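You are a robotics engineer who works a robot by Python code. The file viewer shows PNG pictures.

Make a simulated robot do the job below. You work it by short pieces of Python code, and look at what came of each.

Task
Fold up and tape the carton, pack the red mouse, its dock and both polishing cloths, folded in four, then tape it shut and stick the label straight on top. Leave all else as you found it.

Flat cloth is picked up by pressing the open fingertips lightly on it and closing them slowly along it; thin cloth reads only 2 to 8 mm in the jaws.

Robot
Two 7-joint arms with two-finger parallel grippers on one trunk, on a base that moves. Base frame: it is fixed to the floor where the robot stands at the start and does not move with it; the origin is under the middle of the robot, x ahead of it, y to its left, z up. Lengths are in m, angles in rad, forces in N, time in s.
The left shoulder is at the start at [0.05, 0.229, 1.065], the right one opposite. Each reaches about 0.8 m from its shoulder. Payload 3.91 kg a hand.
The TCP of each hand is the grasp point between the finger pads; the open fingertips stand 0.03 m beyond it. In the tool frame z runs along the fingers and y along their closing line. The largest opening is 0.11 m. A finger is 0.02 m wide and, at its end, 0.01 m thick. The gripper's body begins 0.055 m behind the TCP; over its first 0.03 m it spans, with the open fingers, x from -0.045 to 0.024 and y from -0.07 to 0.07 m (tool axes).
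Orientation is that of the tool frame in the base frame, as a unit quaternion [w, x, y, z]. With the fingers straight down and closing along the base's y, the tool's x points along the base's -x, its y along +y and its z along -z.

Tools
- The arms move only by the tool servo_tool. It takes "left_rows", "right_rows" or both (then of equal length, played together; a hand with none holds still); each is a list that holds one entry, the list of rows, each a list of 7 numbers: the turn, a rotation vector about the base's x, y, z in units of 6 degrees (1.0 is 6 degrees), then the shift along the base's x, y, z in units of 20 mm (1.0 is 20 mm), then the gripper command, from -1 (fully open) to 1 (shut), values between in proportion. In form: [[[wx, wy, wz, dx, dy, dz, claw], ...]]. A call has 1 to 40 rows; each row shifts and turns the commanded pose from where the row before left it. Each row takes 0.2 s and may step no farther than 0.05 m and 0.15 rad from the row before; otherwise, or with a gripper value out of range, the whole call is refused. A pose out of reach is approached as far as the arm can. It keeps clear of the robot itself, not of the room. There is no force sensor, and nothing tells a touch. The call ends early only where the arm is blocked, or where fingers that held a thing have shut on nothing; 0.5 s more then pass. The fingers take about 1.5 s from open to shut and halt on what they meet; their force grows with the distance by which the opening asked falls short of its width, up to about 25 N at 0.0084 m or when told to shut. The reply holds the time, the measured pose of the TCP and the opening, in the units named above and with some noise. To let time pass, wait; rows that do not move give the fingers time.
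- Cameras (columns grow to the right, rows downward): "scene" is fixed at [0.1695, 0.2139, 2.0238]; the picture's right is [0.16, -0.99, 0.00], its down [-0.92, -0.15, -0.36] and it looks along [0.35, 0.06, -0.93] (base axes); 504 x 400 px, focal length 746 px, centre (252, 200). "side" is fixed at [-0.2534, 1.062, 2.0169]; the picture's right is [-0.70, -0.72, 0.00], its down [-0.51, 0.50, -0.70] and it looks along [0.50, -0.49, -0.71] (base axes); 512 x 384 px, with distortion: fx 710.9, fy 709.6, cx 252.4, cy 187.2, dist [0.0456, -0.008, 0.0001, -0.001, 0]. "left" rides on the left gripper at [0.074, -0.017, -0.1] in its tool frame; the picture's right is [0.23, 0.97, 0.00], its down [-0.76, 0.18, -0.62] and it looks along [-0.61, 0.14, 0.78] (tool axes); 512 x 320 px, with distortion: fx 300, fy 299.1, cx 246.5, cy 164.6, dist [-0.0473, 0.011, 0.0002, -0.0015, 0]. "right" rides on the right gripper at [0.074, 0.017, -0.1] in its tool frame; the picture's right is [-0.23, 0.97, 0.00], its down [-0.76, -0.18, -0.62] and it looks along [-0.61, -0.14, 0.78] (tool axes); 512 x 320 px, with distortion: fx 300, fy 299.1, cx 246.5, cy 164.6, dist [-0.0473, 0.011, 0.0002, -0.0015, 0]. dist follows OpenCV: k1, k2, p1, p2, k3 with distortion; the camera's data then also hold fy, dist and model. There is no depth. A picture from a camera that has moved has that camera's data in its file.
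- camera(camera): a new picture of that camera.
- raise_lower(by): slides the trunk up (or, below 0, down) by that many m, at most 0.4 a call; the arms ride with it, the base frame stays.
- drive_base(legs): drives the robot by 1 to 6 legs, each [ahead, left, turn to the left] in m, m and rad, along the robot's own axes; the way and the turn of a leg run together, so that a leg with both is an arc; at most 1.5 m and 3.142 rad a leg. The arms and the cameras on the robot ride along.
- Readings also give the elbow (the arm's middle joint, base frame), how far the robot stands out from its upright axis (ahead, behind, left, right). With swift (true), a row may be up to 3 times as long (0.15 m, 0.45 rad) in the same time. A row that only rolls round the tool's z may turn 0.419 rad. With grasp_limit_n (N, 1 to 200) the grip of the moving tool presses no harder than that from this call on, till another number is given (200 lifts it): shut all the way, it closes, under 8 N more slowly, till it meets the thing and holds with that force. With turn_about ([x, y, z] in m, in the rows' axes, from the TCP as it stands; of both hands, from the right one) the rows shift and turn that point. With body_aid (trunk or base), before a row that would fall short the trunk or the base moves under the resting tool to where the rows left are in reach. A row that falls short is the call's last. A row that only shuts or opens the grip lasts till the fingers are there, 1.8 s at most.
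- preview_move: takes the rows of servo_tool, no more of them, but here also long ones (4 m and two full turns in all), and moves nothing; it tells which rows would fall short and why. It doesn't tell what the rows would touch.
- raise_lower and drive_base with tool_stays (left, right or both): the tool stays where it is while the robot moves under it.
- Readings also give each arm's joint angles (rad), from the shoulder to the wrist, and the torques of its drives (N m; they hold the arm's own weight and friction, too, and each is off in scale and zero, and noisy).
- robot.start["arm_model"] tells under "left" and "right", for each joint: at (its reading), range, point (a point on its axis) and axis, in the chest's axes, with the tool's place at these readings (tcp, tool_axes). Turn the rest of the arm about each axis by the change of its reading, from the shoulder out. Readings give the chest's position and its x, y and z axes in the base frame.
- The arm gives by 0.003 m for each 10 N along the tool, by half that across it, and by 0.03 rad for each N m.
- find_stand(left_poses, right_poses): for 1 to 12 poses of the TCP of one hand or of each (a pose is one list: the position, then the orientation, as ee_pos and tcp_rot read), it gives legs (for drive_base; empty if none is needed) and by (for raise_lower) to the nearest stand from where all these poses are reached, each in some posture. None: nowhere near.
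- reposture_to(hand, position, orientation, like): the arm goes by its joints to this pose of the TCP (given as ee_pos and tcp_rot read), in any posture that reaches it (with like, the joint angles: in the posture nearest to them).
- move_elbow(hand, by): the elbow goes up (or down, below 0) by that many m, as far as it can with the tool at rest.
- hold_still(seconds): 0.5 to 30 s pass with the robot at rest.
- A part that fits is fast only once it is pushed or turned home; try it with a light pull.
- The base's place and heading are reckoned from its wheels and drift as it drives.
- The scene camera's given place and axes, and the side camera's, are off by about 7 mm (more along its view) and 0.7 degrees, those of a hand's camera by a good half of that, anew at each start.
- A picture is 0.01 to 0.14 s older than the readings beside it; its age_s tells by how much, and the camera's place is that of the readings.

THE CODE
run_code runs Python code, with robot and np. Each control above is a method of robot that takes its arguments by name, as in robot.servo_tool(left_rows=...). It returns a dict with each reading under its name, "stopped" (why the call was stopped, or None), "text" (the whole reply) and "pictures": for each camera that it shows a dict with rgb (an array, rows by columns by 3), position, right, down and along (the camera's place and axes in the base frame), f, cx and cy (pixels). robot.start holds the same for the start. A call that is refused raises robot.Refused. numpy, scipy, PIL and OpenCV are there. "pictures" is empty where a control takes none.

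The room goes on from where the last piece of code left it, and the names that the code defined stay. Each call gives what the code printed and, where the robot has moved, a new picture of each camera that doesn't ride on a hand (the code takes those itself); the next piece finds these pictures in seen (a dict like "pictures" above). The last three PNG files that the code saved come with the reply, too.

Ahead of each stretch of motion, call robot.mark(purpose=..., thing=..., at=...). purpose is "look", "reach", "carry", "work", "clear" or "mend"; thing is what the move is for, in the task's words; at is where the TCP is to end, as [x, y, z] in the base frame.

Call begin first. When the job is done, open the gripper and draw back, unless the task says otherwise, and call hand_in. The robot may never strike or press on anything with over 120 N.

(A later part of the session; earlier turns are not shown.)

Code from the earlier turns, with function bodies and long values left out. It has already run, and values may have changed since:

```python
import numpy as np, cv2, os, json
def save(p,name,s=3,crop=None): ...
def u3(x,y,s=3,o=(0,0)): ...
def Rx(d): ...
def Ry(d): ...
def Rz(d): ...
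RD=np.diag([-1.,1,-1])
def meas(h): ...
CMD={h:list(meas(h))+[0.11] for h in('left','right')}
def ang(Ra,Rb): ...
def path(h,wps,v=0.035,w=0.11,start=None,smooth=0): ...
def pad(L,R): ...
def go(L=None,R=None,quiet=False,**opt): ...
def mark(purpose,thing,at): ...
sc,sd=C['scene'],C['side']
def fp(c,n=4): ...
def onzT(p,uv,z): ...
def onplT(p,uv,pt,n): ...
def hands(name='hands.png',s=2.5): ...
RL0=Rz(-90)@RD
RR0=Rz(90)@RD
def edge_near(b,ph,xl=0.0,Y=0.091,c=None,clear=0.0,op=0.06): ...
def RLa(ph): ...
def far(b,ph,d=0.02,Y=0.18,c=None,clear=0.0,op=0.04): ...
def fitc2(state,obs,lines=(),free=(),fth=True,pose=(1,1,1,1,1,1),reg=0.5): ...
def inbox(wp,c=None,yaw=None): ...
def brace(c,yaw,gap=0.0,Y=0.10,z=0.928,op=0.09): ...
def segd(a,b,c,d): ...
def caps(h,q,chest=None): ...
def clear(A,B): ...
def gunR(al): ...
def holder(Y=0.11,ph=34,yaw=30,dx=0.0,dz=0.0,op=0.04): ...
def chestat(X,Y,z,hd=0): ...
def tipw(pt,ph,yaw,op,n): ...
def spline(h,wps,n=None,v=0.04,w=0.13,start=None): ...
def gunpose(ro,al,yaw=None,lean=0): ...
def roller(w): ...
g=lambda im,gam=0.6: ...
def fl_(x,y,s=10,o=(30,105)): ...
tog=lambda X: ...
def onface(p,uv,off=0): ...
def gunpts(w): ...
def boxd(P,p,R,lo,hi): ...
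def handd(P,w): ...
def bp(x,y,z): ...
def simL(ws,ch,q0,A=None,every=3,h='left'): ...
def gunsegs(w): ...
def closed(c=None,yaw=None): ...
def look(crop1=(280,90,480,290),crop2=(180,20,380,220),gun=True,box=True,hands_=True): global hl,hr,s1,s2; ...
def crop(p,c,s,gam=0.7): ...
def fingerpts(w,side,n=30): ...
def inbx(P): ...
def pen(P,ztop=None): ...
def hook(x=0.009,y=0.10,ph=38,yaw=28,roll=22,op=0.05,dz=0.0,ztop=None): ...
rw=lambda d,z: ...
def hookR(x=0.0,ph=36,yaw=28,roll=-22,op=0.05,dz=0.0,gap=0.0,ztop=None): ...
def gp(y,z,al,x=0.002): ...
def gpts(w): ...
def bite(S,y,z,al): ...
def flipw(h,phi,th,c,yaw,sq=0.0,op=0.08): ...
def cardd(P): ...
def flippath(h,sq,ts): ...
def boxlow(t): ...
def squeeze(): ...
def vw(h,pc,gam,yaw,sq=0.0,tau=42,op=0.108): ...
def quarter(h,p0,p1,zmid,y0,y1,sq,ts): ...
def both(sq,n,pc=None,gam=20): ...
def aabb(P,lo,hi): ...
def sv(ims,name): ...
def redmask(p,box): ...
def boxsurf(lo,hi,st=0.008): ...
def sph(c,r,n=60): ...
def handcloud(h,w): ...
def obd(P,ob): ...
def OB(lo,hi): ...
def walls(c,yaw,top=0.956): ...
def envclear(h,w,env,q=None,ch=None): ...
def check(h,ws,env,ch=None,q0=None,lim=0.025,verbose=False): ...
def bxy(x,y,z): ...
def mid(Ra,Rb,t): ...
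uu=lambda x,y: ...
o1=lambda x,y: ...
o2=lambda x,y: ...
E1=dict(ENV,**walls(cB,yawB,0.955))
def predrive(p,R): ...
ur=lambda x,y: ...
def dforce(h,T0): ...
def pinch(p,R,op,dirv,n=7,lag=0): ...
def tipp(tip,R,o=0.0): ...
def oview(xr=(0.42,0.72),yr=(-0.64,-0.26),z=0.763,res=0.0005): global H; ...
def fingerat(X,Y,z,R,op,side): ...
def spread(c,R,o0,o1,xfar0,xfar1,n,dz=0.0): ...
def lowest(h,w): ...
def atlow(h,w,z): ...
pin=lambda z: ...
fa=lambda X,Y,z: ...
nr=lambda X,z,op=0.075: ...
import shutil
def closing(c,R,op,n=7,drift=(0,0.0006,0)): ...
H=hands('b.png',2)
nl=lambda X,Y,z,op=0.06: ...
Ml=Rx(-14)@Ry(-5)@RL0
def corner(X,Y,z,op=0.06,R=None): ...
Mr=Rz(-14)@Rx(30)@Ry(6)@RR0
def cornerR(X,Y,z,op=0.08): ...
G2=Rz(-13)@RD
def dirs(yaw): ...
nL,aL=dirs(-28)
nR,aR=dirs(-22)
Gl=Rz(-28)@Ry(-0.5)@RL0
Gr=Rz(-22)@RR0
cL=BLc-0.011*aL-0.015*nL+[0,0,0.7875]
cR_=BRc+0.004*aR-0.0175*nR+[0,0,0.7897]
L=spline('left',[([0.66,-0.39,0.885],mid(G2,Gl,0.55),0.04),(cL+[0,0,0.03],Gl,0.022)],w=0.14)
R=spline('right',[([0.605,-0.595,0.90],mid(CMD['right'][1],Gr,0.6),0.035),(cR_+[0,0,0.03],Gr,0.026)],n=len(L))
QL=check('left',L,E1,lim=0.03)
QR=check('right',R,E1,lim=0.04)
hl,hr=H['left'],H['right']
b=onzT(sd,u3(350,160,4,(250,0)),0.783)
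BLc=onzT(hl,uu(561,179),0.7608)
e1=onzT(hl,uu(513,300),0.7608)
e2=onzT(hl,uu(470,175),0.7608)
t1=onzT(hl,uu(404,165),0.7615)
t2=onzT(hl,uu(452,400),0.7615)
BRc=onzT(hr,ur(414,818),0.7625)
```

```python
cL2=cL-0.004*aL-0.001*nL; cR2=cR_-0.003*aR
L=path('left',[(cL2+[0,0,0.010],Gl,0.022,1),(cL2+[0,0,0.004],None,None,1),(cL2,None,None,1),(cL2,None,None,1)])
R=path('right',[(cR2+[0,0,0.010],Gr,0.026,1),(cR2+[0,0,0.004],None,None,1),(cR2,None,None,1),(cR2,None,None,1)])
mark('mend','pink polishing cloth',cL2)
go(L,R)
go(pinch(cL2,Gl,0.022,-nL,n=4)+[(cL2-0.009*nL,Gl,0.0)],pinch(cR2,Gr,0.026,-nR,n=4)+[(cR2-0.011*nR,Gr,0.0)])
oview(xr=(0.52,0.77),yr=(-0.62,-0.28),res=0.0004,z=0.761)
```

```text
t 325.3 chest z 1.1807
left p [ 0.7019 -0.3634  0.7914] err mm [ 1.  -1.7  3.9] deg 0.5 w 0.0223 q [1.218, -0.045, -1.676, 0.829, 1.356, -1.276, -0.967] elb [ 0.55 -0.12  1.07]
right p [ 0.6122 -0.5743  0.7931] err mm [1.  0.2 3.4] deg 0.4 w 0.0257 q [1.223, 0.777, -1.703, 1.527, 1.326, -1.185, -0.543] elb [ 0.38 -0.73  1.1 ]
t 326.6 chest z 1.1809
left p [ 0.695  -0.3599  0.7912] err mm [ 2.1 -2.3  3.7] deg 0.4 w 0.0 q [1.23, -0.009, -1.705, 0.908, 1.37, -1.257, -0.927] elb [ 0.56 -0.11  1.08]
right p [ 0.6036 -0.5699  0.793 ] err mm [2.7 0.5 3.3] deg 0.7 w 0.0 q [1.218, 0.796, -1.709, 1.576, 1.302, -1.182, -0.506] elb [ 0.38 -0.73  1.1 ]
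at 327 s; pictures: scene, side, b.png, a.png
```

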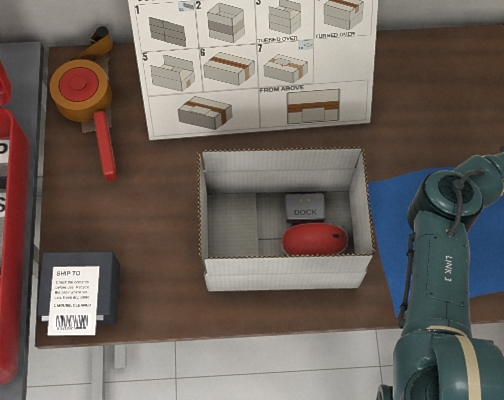

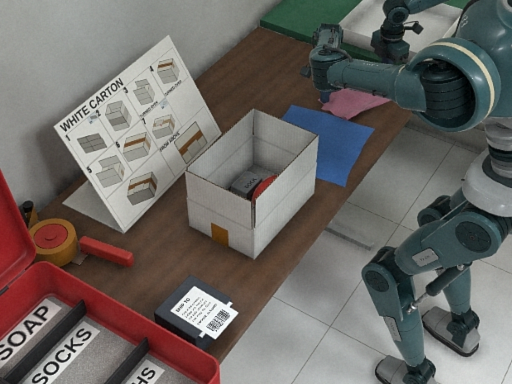

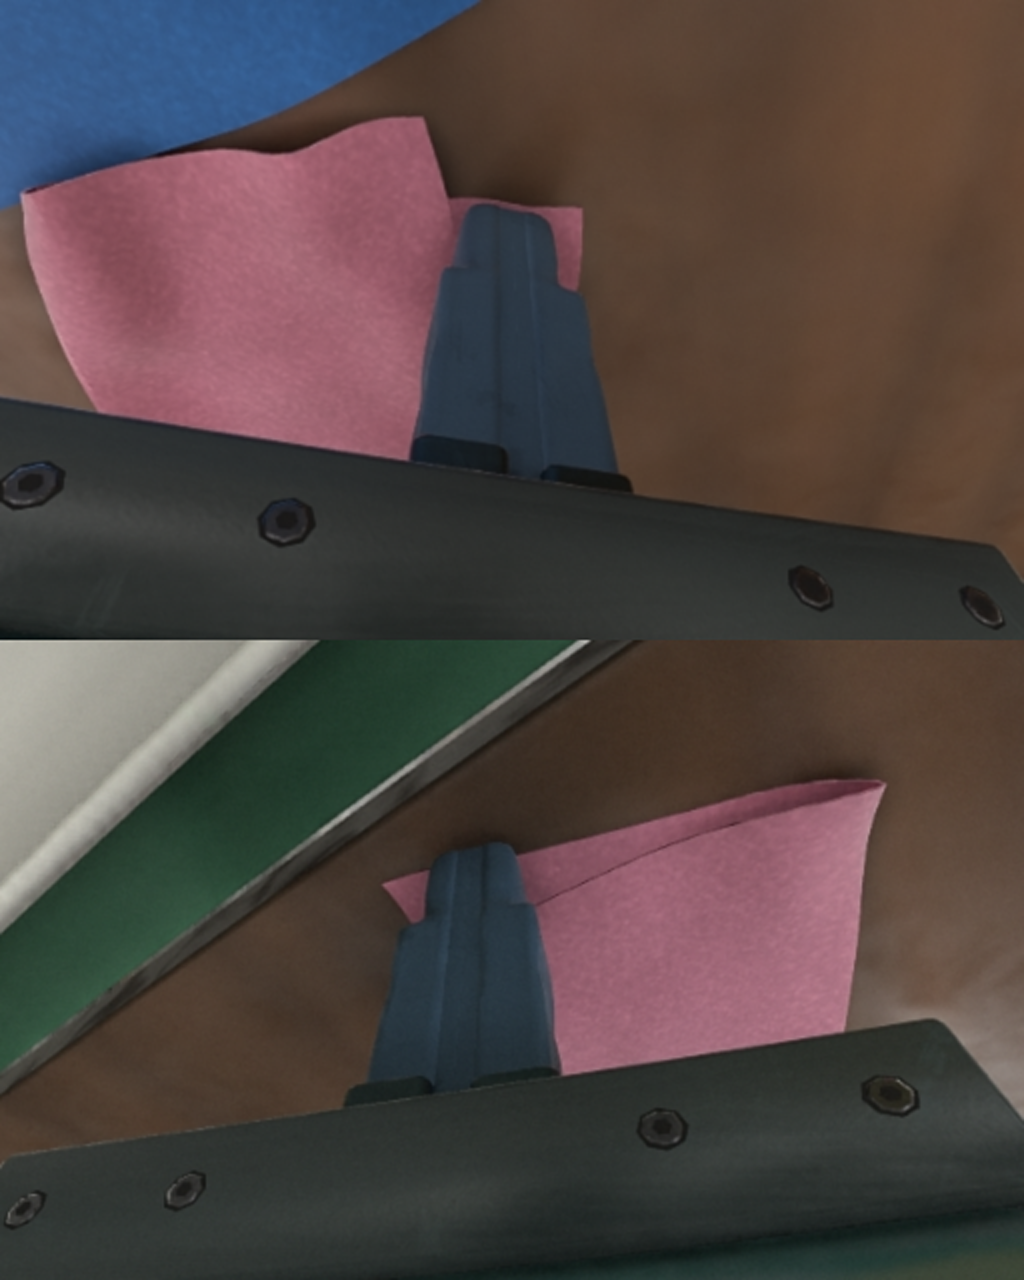

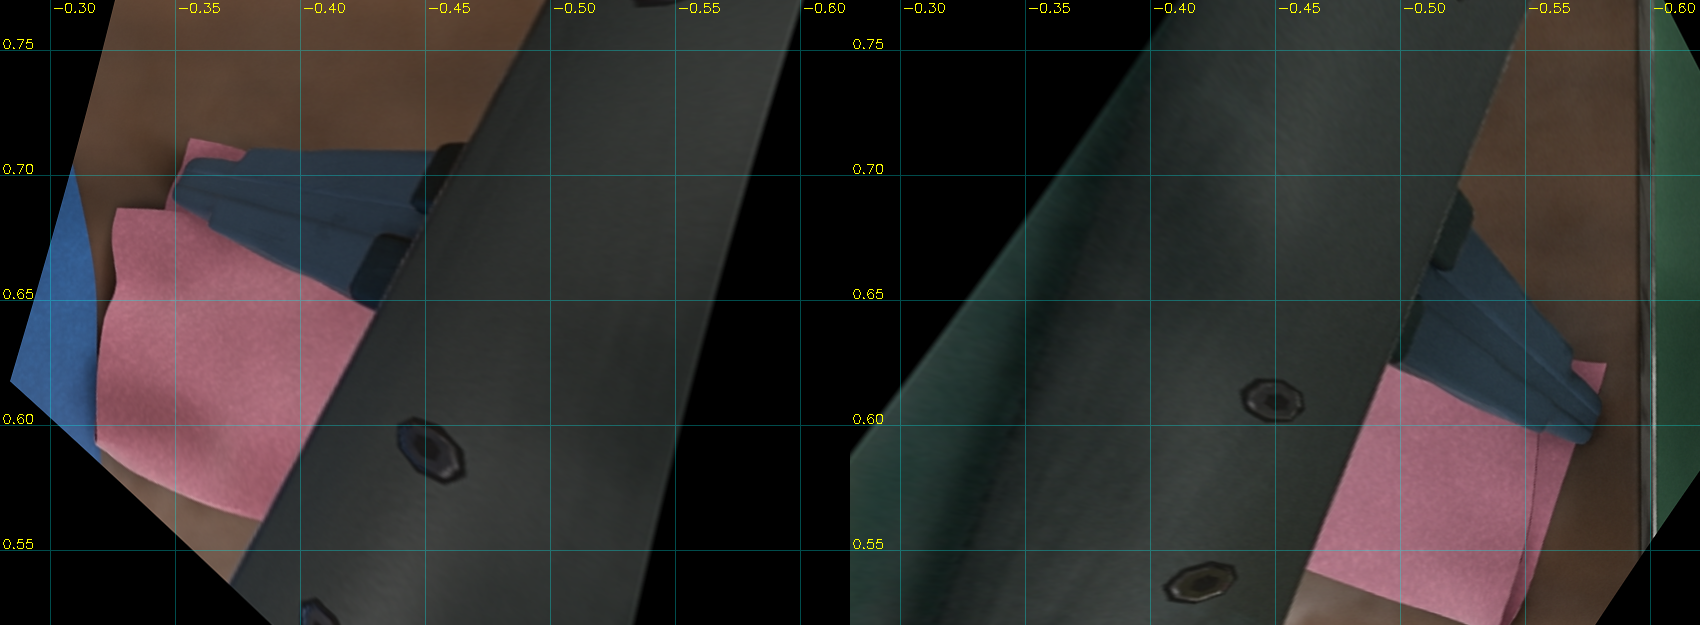

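```python
nL,aL=dirs(-26); nR,aR=dirs(-21)
BLc=np.array([0.7145,-0.3555,0]); BRc=np.array([0.6255,-0.5825,0])
Gl=Rz(-26)@RD@Rx(0.3); Gr=Rz(-21)@RR0
print(Gl[:,1],(Ry(-0.5)@RL0)[:,1])
cL=BLc-0.029*aL-0.003*nL+[0,0,0.7872]; cR_=BRc-0.001*aR-0.029*nR+[0,0,0.7892]
L=path('left',[(CMD['left'][0]+[0,0,0.018],None,None,1),(cL+[0,0,0.03],Gl,0.046,11)])
R=path('right',[(CMD['right'][0]+[0,0,0.018],None,None,1),(cR_+[0,0,0.025],Gr,0.046,5)])
L,R=pad(L,R)
QL=check('left',L,E1,lim=0.03); QR=check('right',R,E1,lim=0.04); print(min(clear(caps('left',a),caps('right',b)) for a,b in zip(QL,QR)))
mark('mend','pink polishing cloth',cL)
go(L,R); oview(xr=(0.52,0.77),yr=(-0.62,-0.28),res=0.0004,z=0.761)
```

```text
[ 0.4384  0.8988 -0.0052] [1.     0.     0.0087]
left 12 rows; margin 0.33 err 0.0001 end q [ 1.24 -0.07 -1.6   0.84  1.33 -1.34  0.65] elb [ 0.55 -0.13  1.08] {'table': (0.0154, 'fing', 0)}
right 12 rows; margin 0.78 err 0.0000 end q [ 1.26  0.83 -1.7   1.63  1.32 -1.23 -0.51] elb [ 0.37 -0.74  1.11] {'table': (0.0177, 'fing', 0), 'green': (-0.0021, 'fing', 4), 'tray': (0.0251, 'body', 0)}
(np.float64(0.086), 'body', 'motor')
t 329.4 chest z 1.1806
left p [ 0.7006 -0.3815  0.8173] err mm [ 1.5 -1.3  0.1] deg 0.3 w 0.0457 q [1.239, -0.075, -1.607, 0.827, 1.339, -1.339, 0.651] elb [ 0.55 -0.13  1.08]
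right p [ 0.5989 -0.5728  0.8133] err mm [ 0.8  0.2 -0.9] deg 0.3 w 0.0463 q [1.25, 0.833, -1.691, 1.634, 1.321, -1.229, -0.511] elb [ 0.37 -0.74  1.11]
at 329 s; pictures: scene, side, b.png, a.png
```

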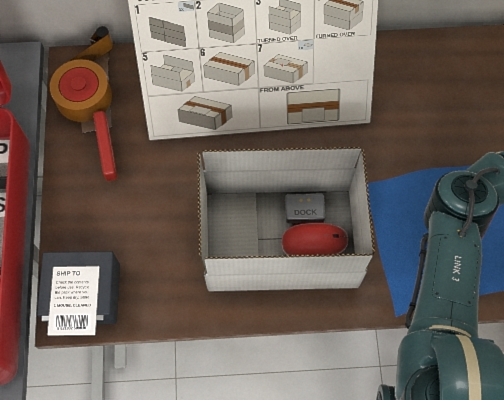

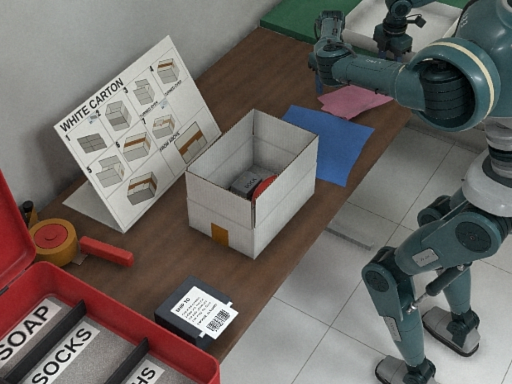

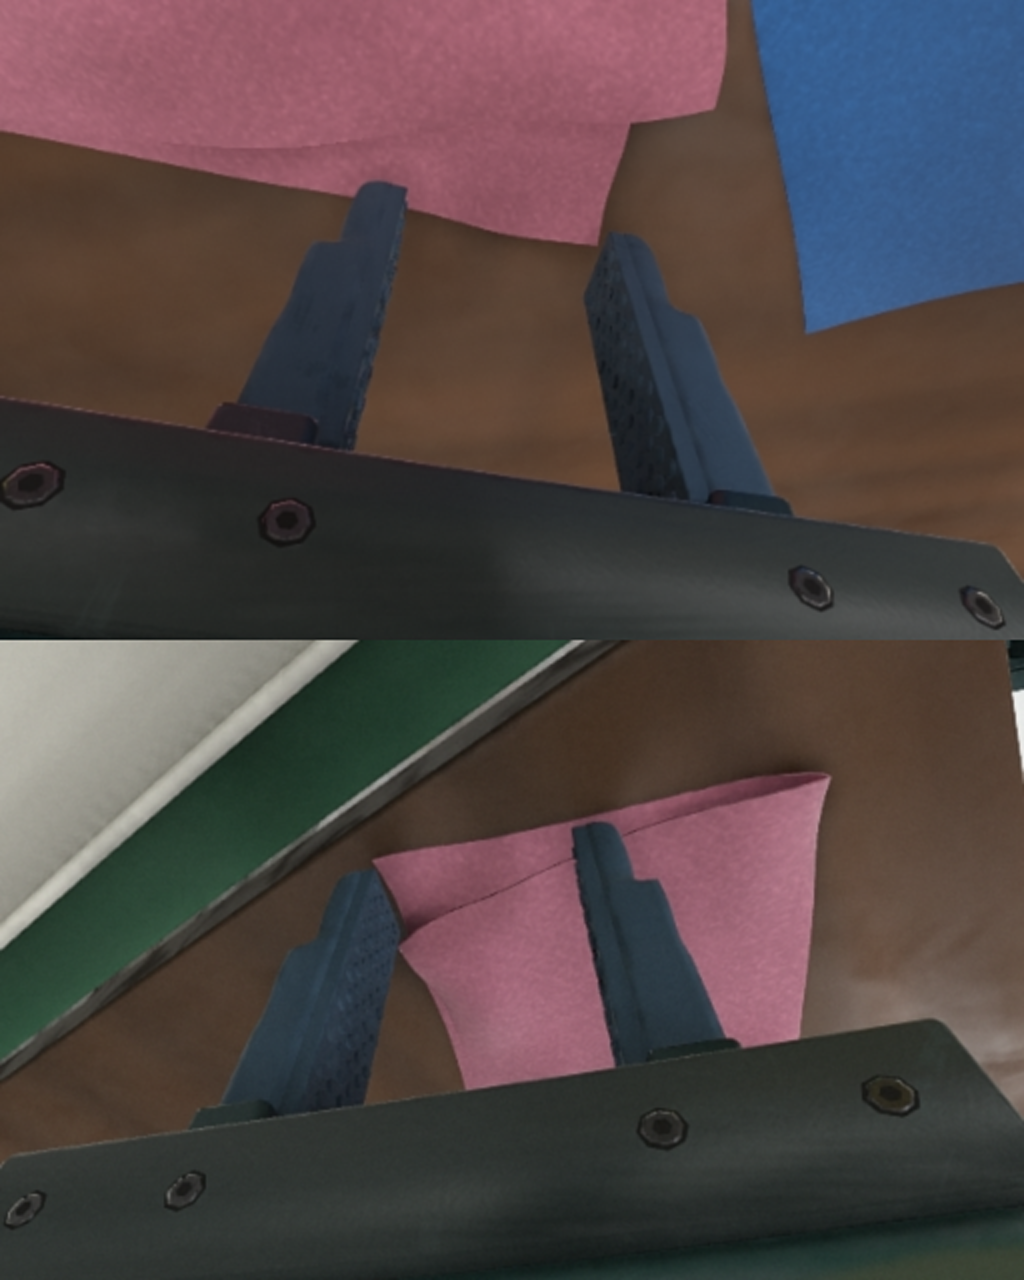

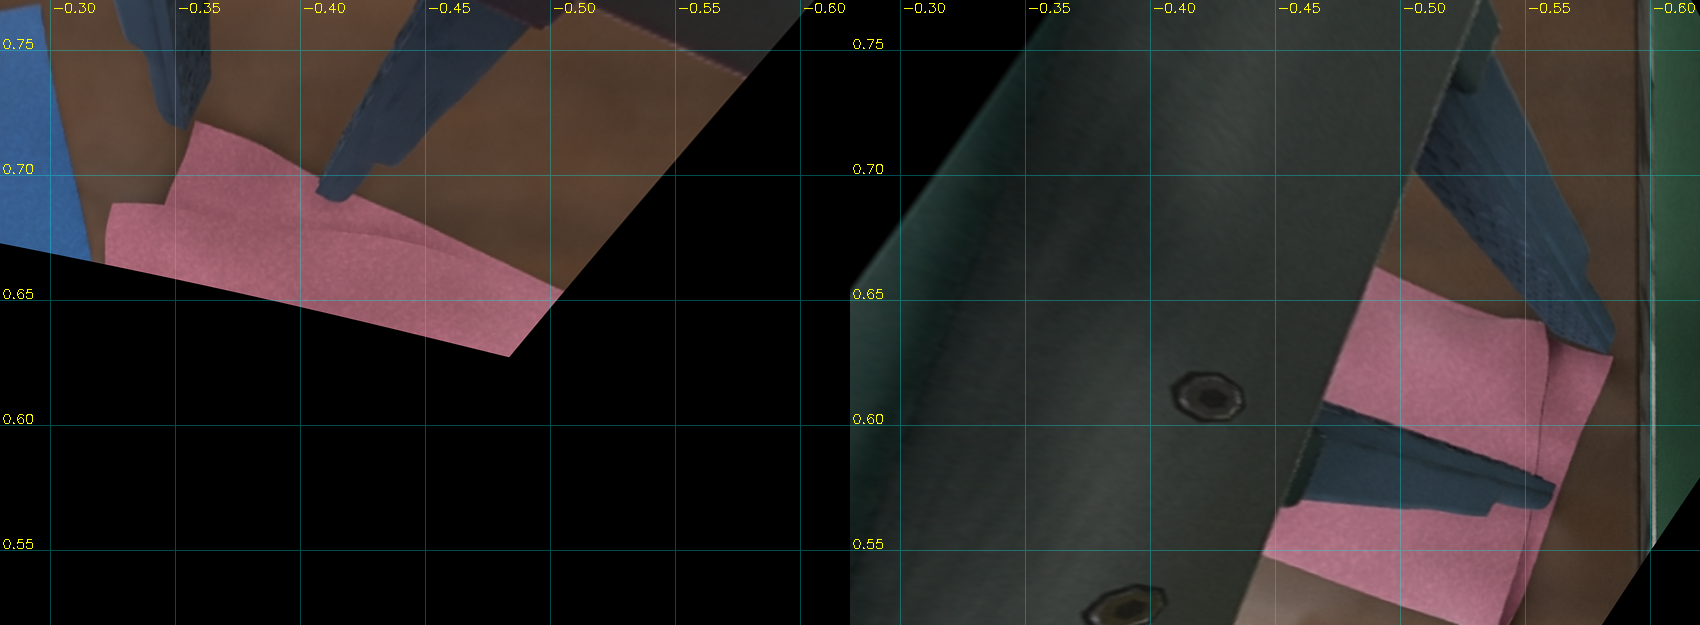

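```python
hl,hr=H['left'],H['right']
for nm,u in(('corner',(597,246)),('free edge',(410,209)),('left edge',(630,125)),('top edge',(400,133)),('top edge',(300,148))):
    P=onzT(hl,uu(*u),0.761); print(nm,np.round([(P-cL)@nL,(P-cL)@aL],4))
for nm,u in(('corner',(372,860)),('right edge',(570,826)),('free edge',(400,930)),('top edge',(572,858)),('top edge',(635,830))):
    P=onzT(hr,ur(*u),0.7625); print(nm,np.round([(P-cR_)@nR,(P-cR_)@aR],4))
```

```text
corner [0.011  0.0301]
free edge [ 0.0121 -0.0239]
left edge [-0.0244  0.0266]
top edge [-0.0086 -0.0295]
top edge [ 0.0013 -0.0544]
corner [ 0.0312 -0.0014]
right edge [-0.0239  0.001 ]
free edge [0.0312 0.0231]
top edge [-0.023   0.0107]
top edge [-0.0408  0.0061]
at 329 s; pictures: none, as the robot has not moved
```

```python
cL2=cL+0.0055*nL; cR2=cR_-0.0025*aR+0.003*nR
L=path('left',[(cL2+[0,0,0.010],Gl,0.046,1),(cL2+[0,0,0.004],None,None,1),(cL2,None,None,1),(cL2,None,None,1)])
R=path('right',[(cR2+[0,0,0.010],Gr,0.046,1),(cR2+[0,0,0.004],None,None,1),(cR2,None,None,1),(cR2,None,None,1)])
mark('mend','pink polishing cloth',cL2)
go(L,R)
go(pinch(cL2,Gl,0.046,-aL,n=9),pinch(cR2,Gr,0.046,-nR,n=9))
oview(xr=(0.52,0.77),yr=(-0.62,-0.28),res=0.0004,z=0.761)
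```

```text
t 330.5 chest z 1.1807
left p [ 0.7049 -0.3839  0.7912] err mm [ 0.9 -1.2  4. ] deg 0.2 w 0.0459 q [1.194, -0.141, -1.609, 0.677, 1.319, -1.292, 0.572] elb [ 0.54 -0.15  1.07]
right p [ 0.6002 -0.5761  0.7929] err mm [0.3 0.4 3.7] deg 0.4 w 0.0463 q [1.21, 0.812, -1.696, 1.576, 1.307, -1.187, -0.545] elb [ 0.37 -0.73  1.1 ]
t 332.7 chest z 1.1805
left p [ 0.6963 -0.4023  0.7914] err mm [ 1.5 -0.8  4.2] deg 0.2 w 0.0056 q [1.185, -0.202, -1.602, 0.618, 1.314, -1.292, 0.576] elb [ 0.53 -0.17  1.07]
right p [ 0.5839 -0.5677  0.7931] err mm [3.6 1.2 3.9] deg 0.7 w 0.0065 q [1.201, 0.84, -1.703, 1.663, 1.264, -1.189, -0.478] elb [ 0.36 -0.74  1.1 ]
at 333 s; pictures: scene, side, b.png, a.png
```

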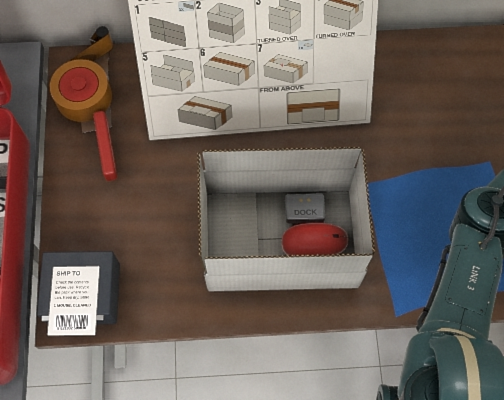

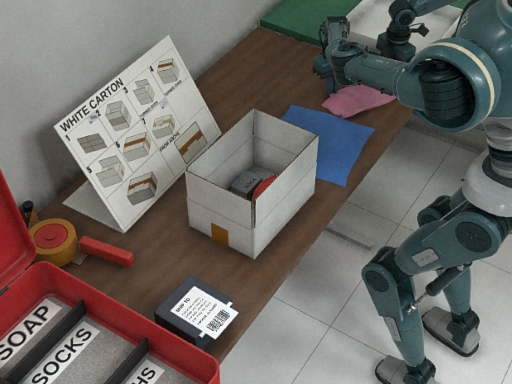

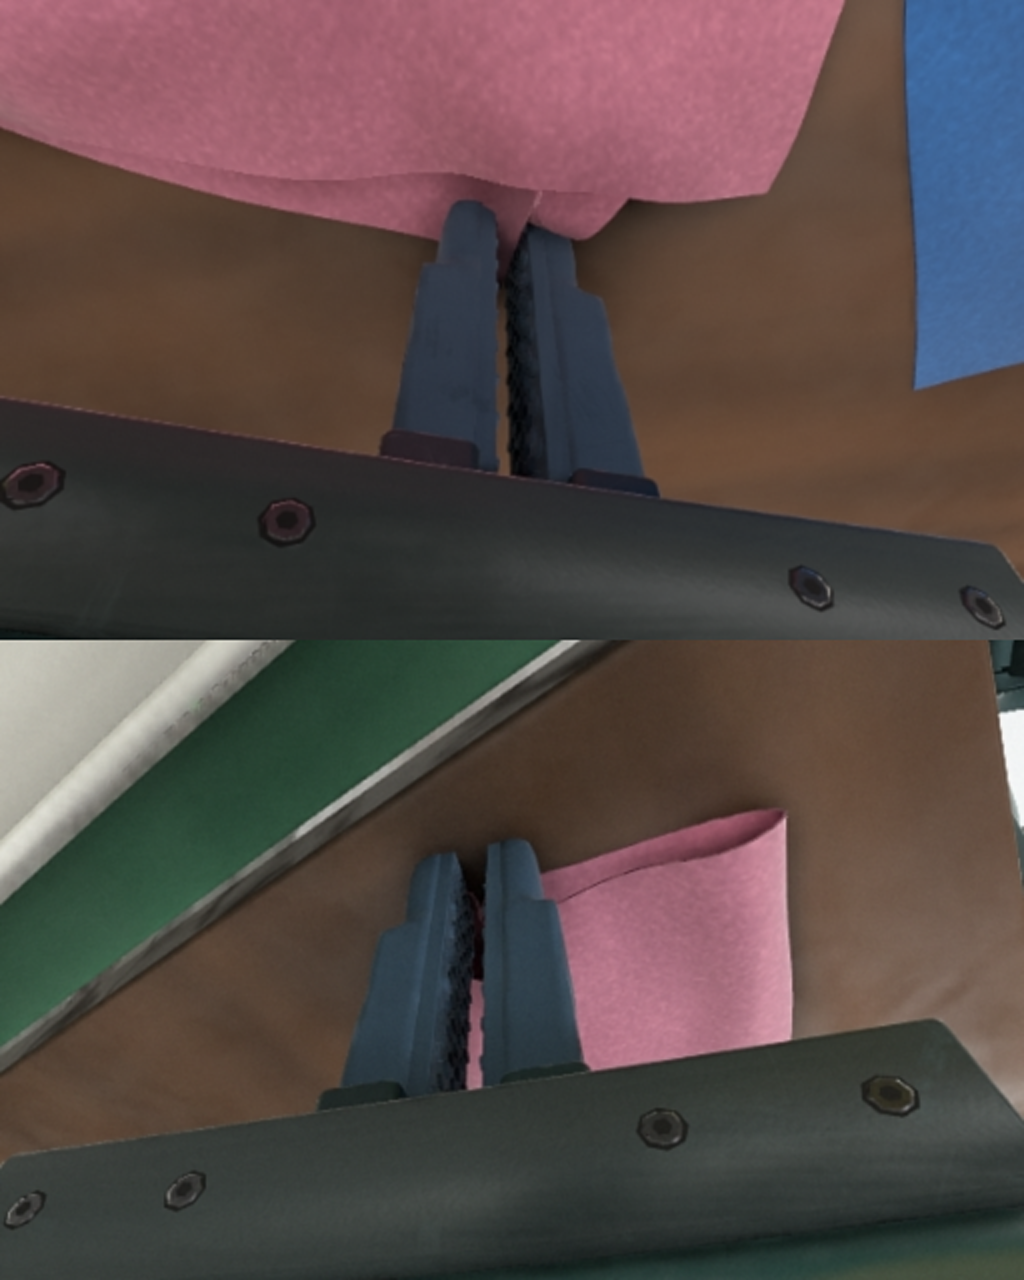

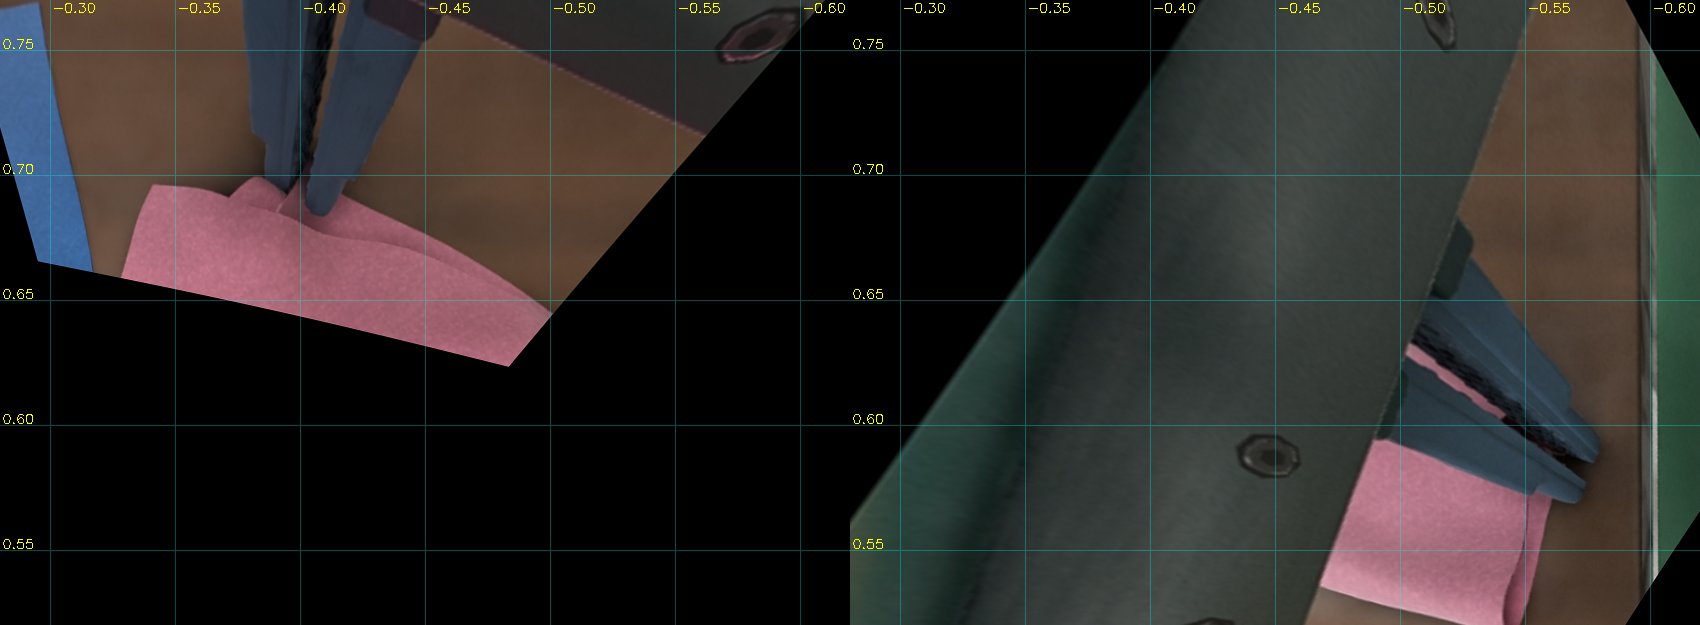

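```python
pl_=meas('left')[0]; pr_=meas('right')[0]
Gl0=RD.copy()
L=path('left',[(pl_+[0,0,0.004],None,None,1),(pl_+[0,0,0.012],None,None,1)]); R=path('right',[(pr_+[0,0,0.004],None,None,1),(pr_+[0,0,0.010],None,None,1)])
L+=spline('left',[([0.665,-0.385,0.87],mid(Gl,Gl0,0.25),None),([0.60,-0.365,0.97],mid(Gl,Gl0,0.7),None),([0.56,-0.358,1.065],Gl0,None)],n=10,start=L[-1])
R+=spline('right',[([0.575,-0.562,0.85],mid(Gr,RR0,0.25),None),([0.562,-0.558,0.945],mid(Gr,RR0,0.7),None),([0.56,-0.555,1.037],RR0,None)],n=10,start=R[-1])
print([round(float(np.linalg.norm(a[0]-b[0])),3) for a,b in zip(L,R)])
QL=check('left',L,E1,lim=0.03); QR=check('right',R,E1,lim=0.04); print(min(clear(caps('left',a),caps('right',b)) for a,b in zip(QL,QR)))
mark('mend','pink polishing cloth',L[-1][0])
go(L,R); H=hands('b.png',2); s2=fp('side'); save(s2,'a.png',6,(280,0,440,140))
```

```text
[0.2, 0.2, 0.2, 0.199, 0.199, 0.198, 0.198, 0.197, 0.197, 0.197, 0.198, 0.199]
left 12 rows; margin 0.19 err 0.0001 end q [ 1.56  0.14 -1.32  1.68  1.59 -1.82  1.72] elb [ 0.58 -0.07  1.18] {'table': (0.0053, 'fing', 0)}
right 12 rows; margin 0.33 err 0.0000 end q [ 1.63  0.97 -1.49  1.96  1.65 -1.67 -0.74] elb [ 0.34 -0.76  1.19] {'table': (0.0071, 'fing', 0), 'green': (0.0088, 'fing', 0), 'tray': (0.0162, 'body', 0)}
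(np.float64(0.065), 'body', 'motor')
t 335.5 chest z 1.1813
left p [ 0.5602 -0.3588  1.0657] err mm [ 0.2 -0.8  0.7] deg 0.6 w 0.002 q [1.632, 0.154, -1.403, 1.686, 1.653, -1.731, 1.707] elb [ 0.58 -0.06  1.2 ]
right p [ 0.561  -0.5547  1.0366] err mm [ 1.   0.3 -0.4] deg 0.3 w 0.002 q [1.641, 0.969, -1.506, 1.963, 1.655, -1.665, -0.737] elb [ 0.35 -0.76  1.2 ]
at 336 s; pictures: scene, side, b.png, a.png
```

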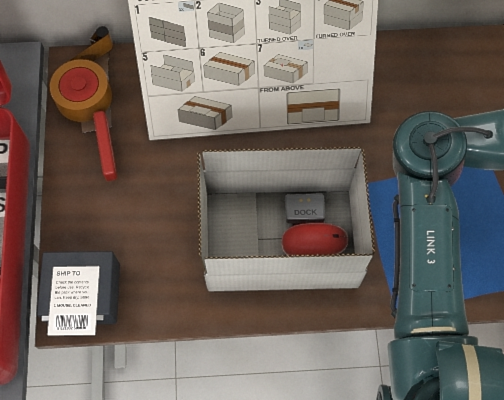

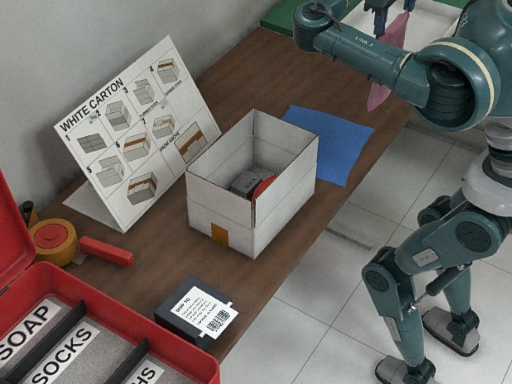

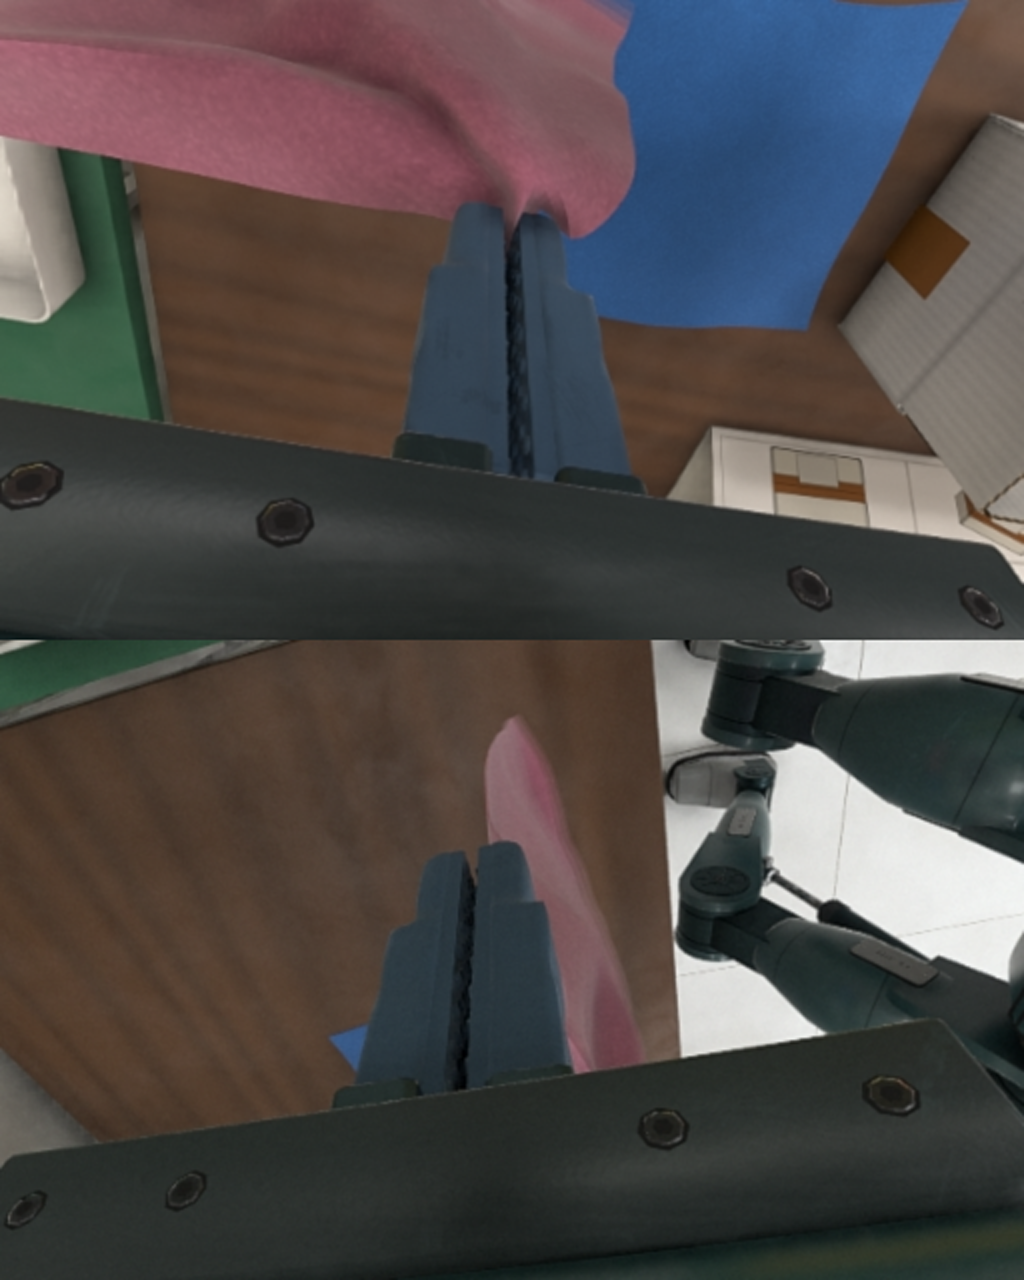

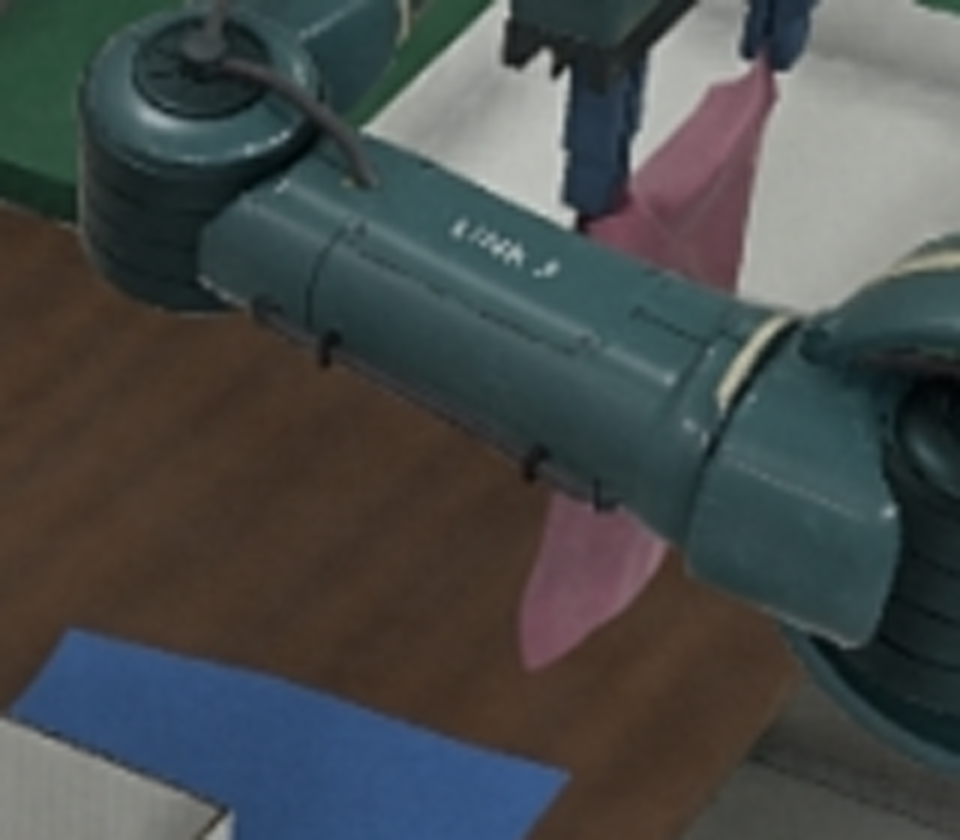

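```python
pr_=[(0.53,0.268,0),(0.508,0.252,0),(0.515,0.228,0),(0.543,0.20,2),(0.574,0.172,4),(0.605,0.143,6),(0.636,0.114,8),(0.667,0.086,10),(0.698,0.06,12),(0.728,0.038,13),(0.755,0.024,14),(0.752,0.012,14)]
L=[];R=[]
for i,(x,h,a) in enumerate(pr_):
    f=min(1,(i+1)/3); g_=max(0,(i-6)/5); g_=min(g_,1)
    L.append(tipp([x,-0.358-0.016*f,0.761+h],Ry(-a)@RD)); R.append(tipp([x-0.03*g_,-0.555-0.016*f,0.763+max(h-0.028*(1-g_),0.012)],Ry(-a*0.4)@RR0))
L+=[(L[-1][0]+[0,0.002,0.003],L[-1][1],0.02),(L[-1][0]+[0,0.004,0.008],L[-1][1],0.04),(L[-1][0]+[0,0.004,0.035],L[-1][1],0.05)]
R+=[(R[-1][0]+[0.002,0,0.003],R[-1][1],0.02),(R[-1][0]+[0.004,0,0.008],R[-1][1],0.04),(R[-1][0]+[0.004,0,0.035],R[-1][1],0.05)]
L+=path('left',[([0.625,-0.345,0.935],RL0,0.05,11)],start=L[-1]); R+=path('right',[([0.625,-0.545,0.935],RR0,0.05,5)],start=R[-1])
L,R=pad(L,R)
QL=check('left',L,E1,lim=0.03); QR=check('right',R,E1,lim=0.03); cl=min(clear(caps('left',a),caps('right',b)) for a,b in zip(QL,QR)); print(cl)
print(max(ang(a[1],b[1]) for a,b in zip(L,L[1:])),max(np.linalg.norm(a[0]-b[0]) for a,b in zip(L,L[1:])))
mark('mend','pink polishing cloth',L[11][0])
if cl[0]>0.02:
    go(L,R); oview(xr=(0.44,0.80),yr=(-0.62,-0.28))
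```

```text
left 26 rows; margin 0.28 err 0.0002 end q [ 1.52  0.19 -1.69  1.52  1.53 -1.44 -0.07] elb [ 0.58 -0.05  1.16] {'table': (0.0106, 'fing', 11)}
right 26 rows; margin 0.34 err 0.0000 end q [ 1.47  0.79 -1.61  1.69  1.49 -1.47 -0.83] elb [ 0.39 -0.73  1.16] {'table': (0.014, 'fing', 11), 'green': (0.009, 'fing', 13)}
(np.float64(0.065), 'body', 'motor')
0.14414990997635835 0.041785872535920636
t 342.2 chest z 1.1798
left p [ 0.6264 -0.3458  0.9352] err mm [ 1.4 -0.8  0.2] deg 0.5 w 0.0497 q [1.518, 0.188, -1.676, 1.506, 1.531, -1.457, -0.082] elb [ 0.58 -0.05  1.16]
right p [ 0.6252 -0.5444  0.9344] err mm [ 0.2  0.6 -0.6] deg 0.2 w 0.0502 q [1.475, 0.789, -1.614, 1.689, 1.491, -1.464, -0.836] elb [ 0.39 -0.73  1.16]
at 342 s; pictures: scene, side, b.png, a.png
```

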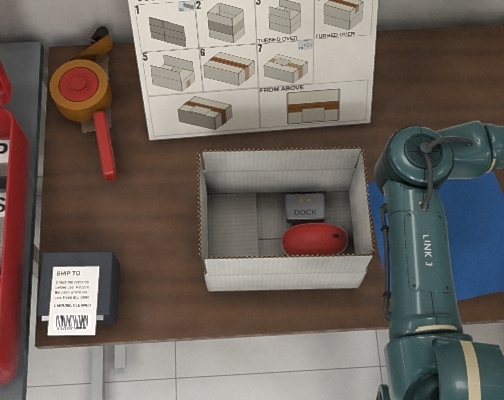

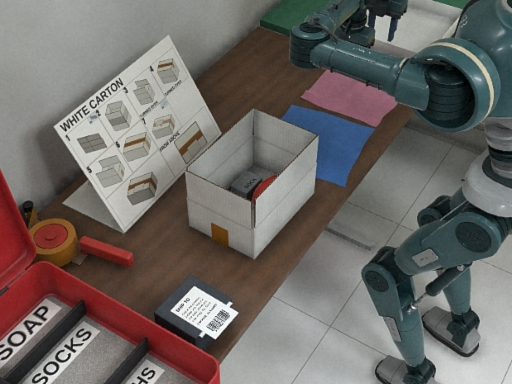

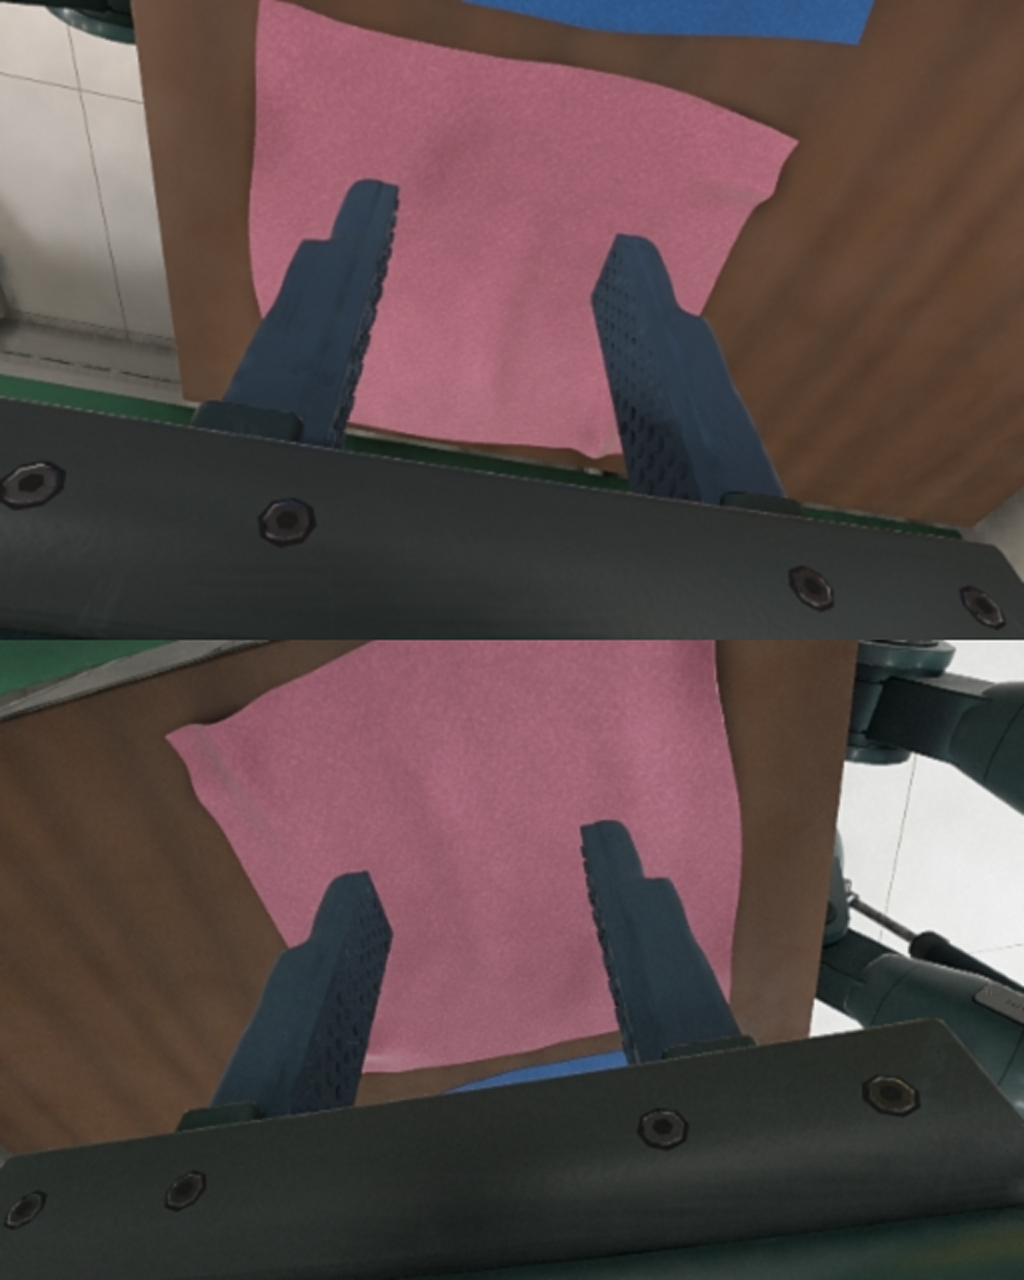

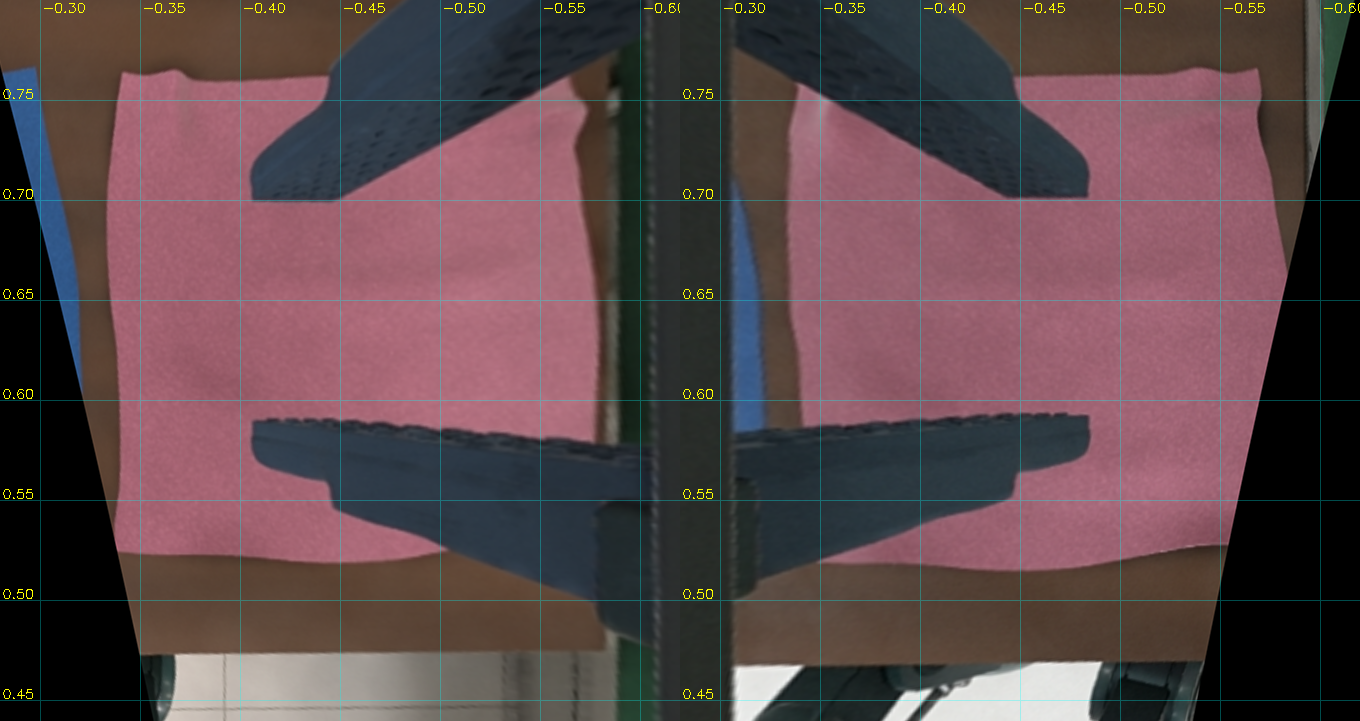

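```python
Gl=Rz(1)@Ry(-0.55)@RL0; Gr=Rz(1)@RR0; OP=0.048
cL=np.array([0.6395,-0.376,0.7872]); cR_=np.array([0.6445,-0.541,0.7892])
L=path('left',[(cL+[0,0,0.03],Gl,OP,3),(cL+[0,0,0.010],None,None,1),(cL+[0,0,0.004],None,None,1),(cL,None,None,1),(cL,None,None,1)])
R=path('right',[(cR_+[0,0,0.03],Gr,OP,3),(cR_+[0,0,0.010],None,None,1),(cR_+[0,0,0.004],None,None,1),(cR_,None,None,1),(cR_,None,None,1)])
mark('mend','pink polishing cloth',cL)
go(L,R); oview(xr=(0.48,0.80),yr=(-0.62,-0.28)); shutil.copy('a.png','c.png')
go([(cL,Gl,0.0)],[(cR_,Gr,0.0)],grasp_limit_n=7.5)
oview(xr=(0.48,0.80),yr=(-0.62,-0.28))
```

```text
t 344.0 chest z 1.1805
left p [ 0.6412 -0.3773  0.7909] err mm [ 1.7 -1.3  3.7] deg 0.4 w 0.047 q [1.264, -0.003, -1.805, 1.114, 1.372, -1.239, -0.194] elb [ 0.56 -0.11  1.08]
right p [ 0.6455 -0.5403  0.7926] err mm [1.  0.7 3.4] deg 0.4 w 0.0472 q [1.225, 0.634, -1.679, 1.396, 1.339, -1.215, -0.934] elb [ 0.41 -0.7   1.09]
t 348.2 chest z 1.1804
left p [ 0.6409 -0.3774  0.7909] err mm [ 1.4 -1.4  3.7] deg 0.3 w 0.0022 q [1.262, 0.002, -1.799, 1.121, 1.37, -1.236, -0.199] elb [ 0.56 -0.11  1.08]
right p [ 0.6464 -0.5401  0.7928] err mm [1.9 0.9 3.6] deg 0.4 w 0.0023 q [1.234, 0.63, -1.691, 1.395, 1.344, -1.208, -0.935] elb [ 0.41 -0.7   1.09]
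at 348 s; pictures: scene, side, c.png, b.png, a.png
```

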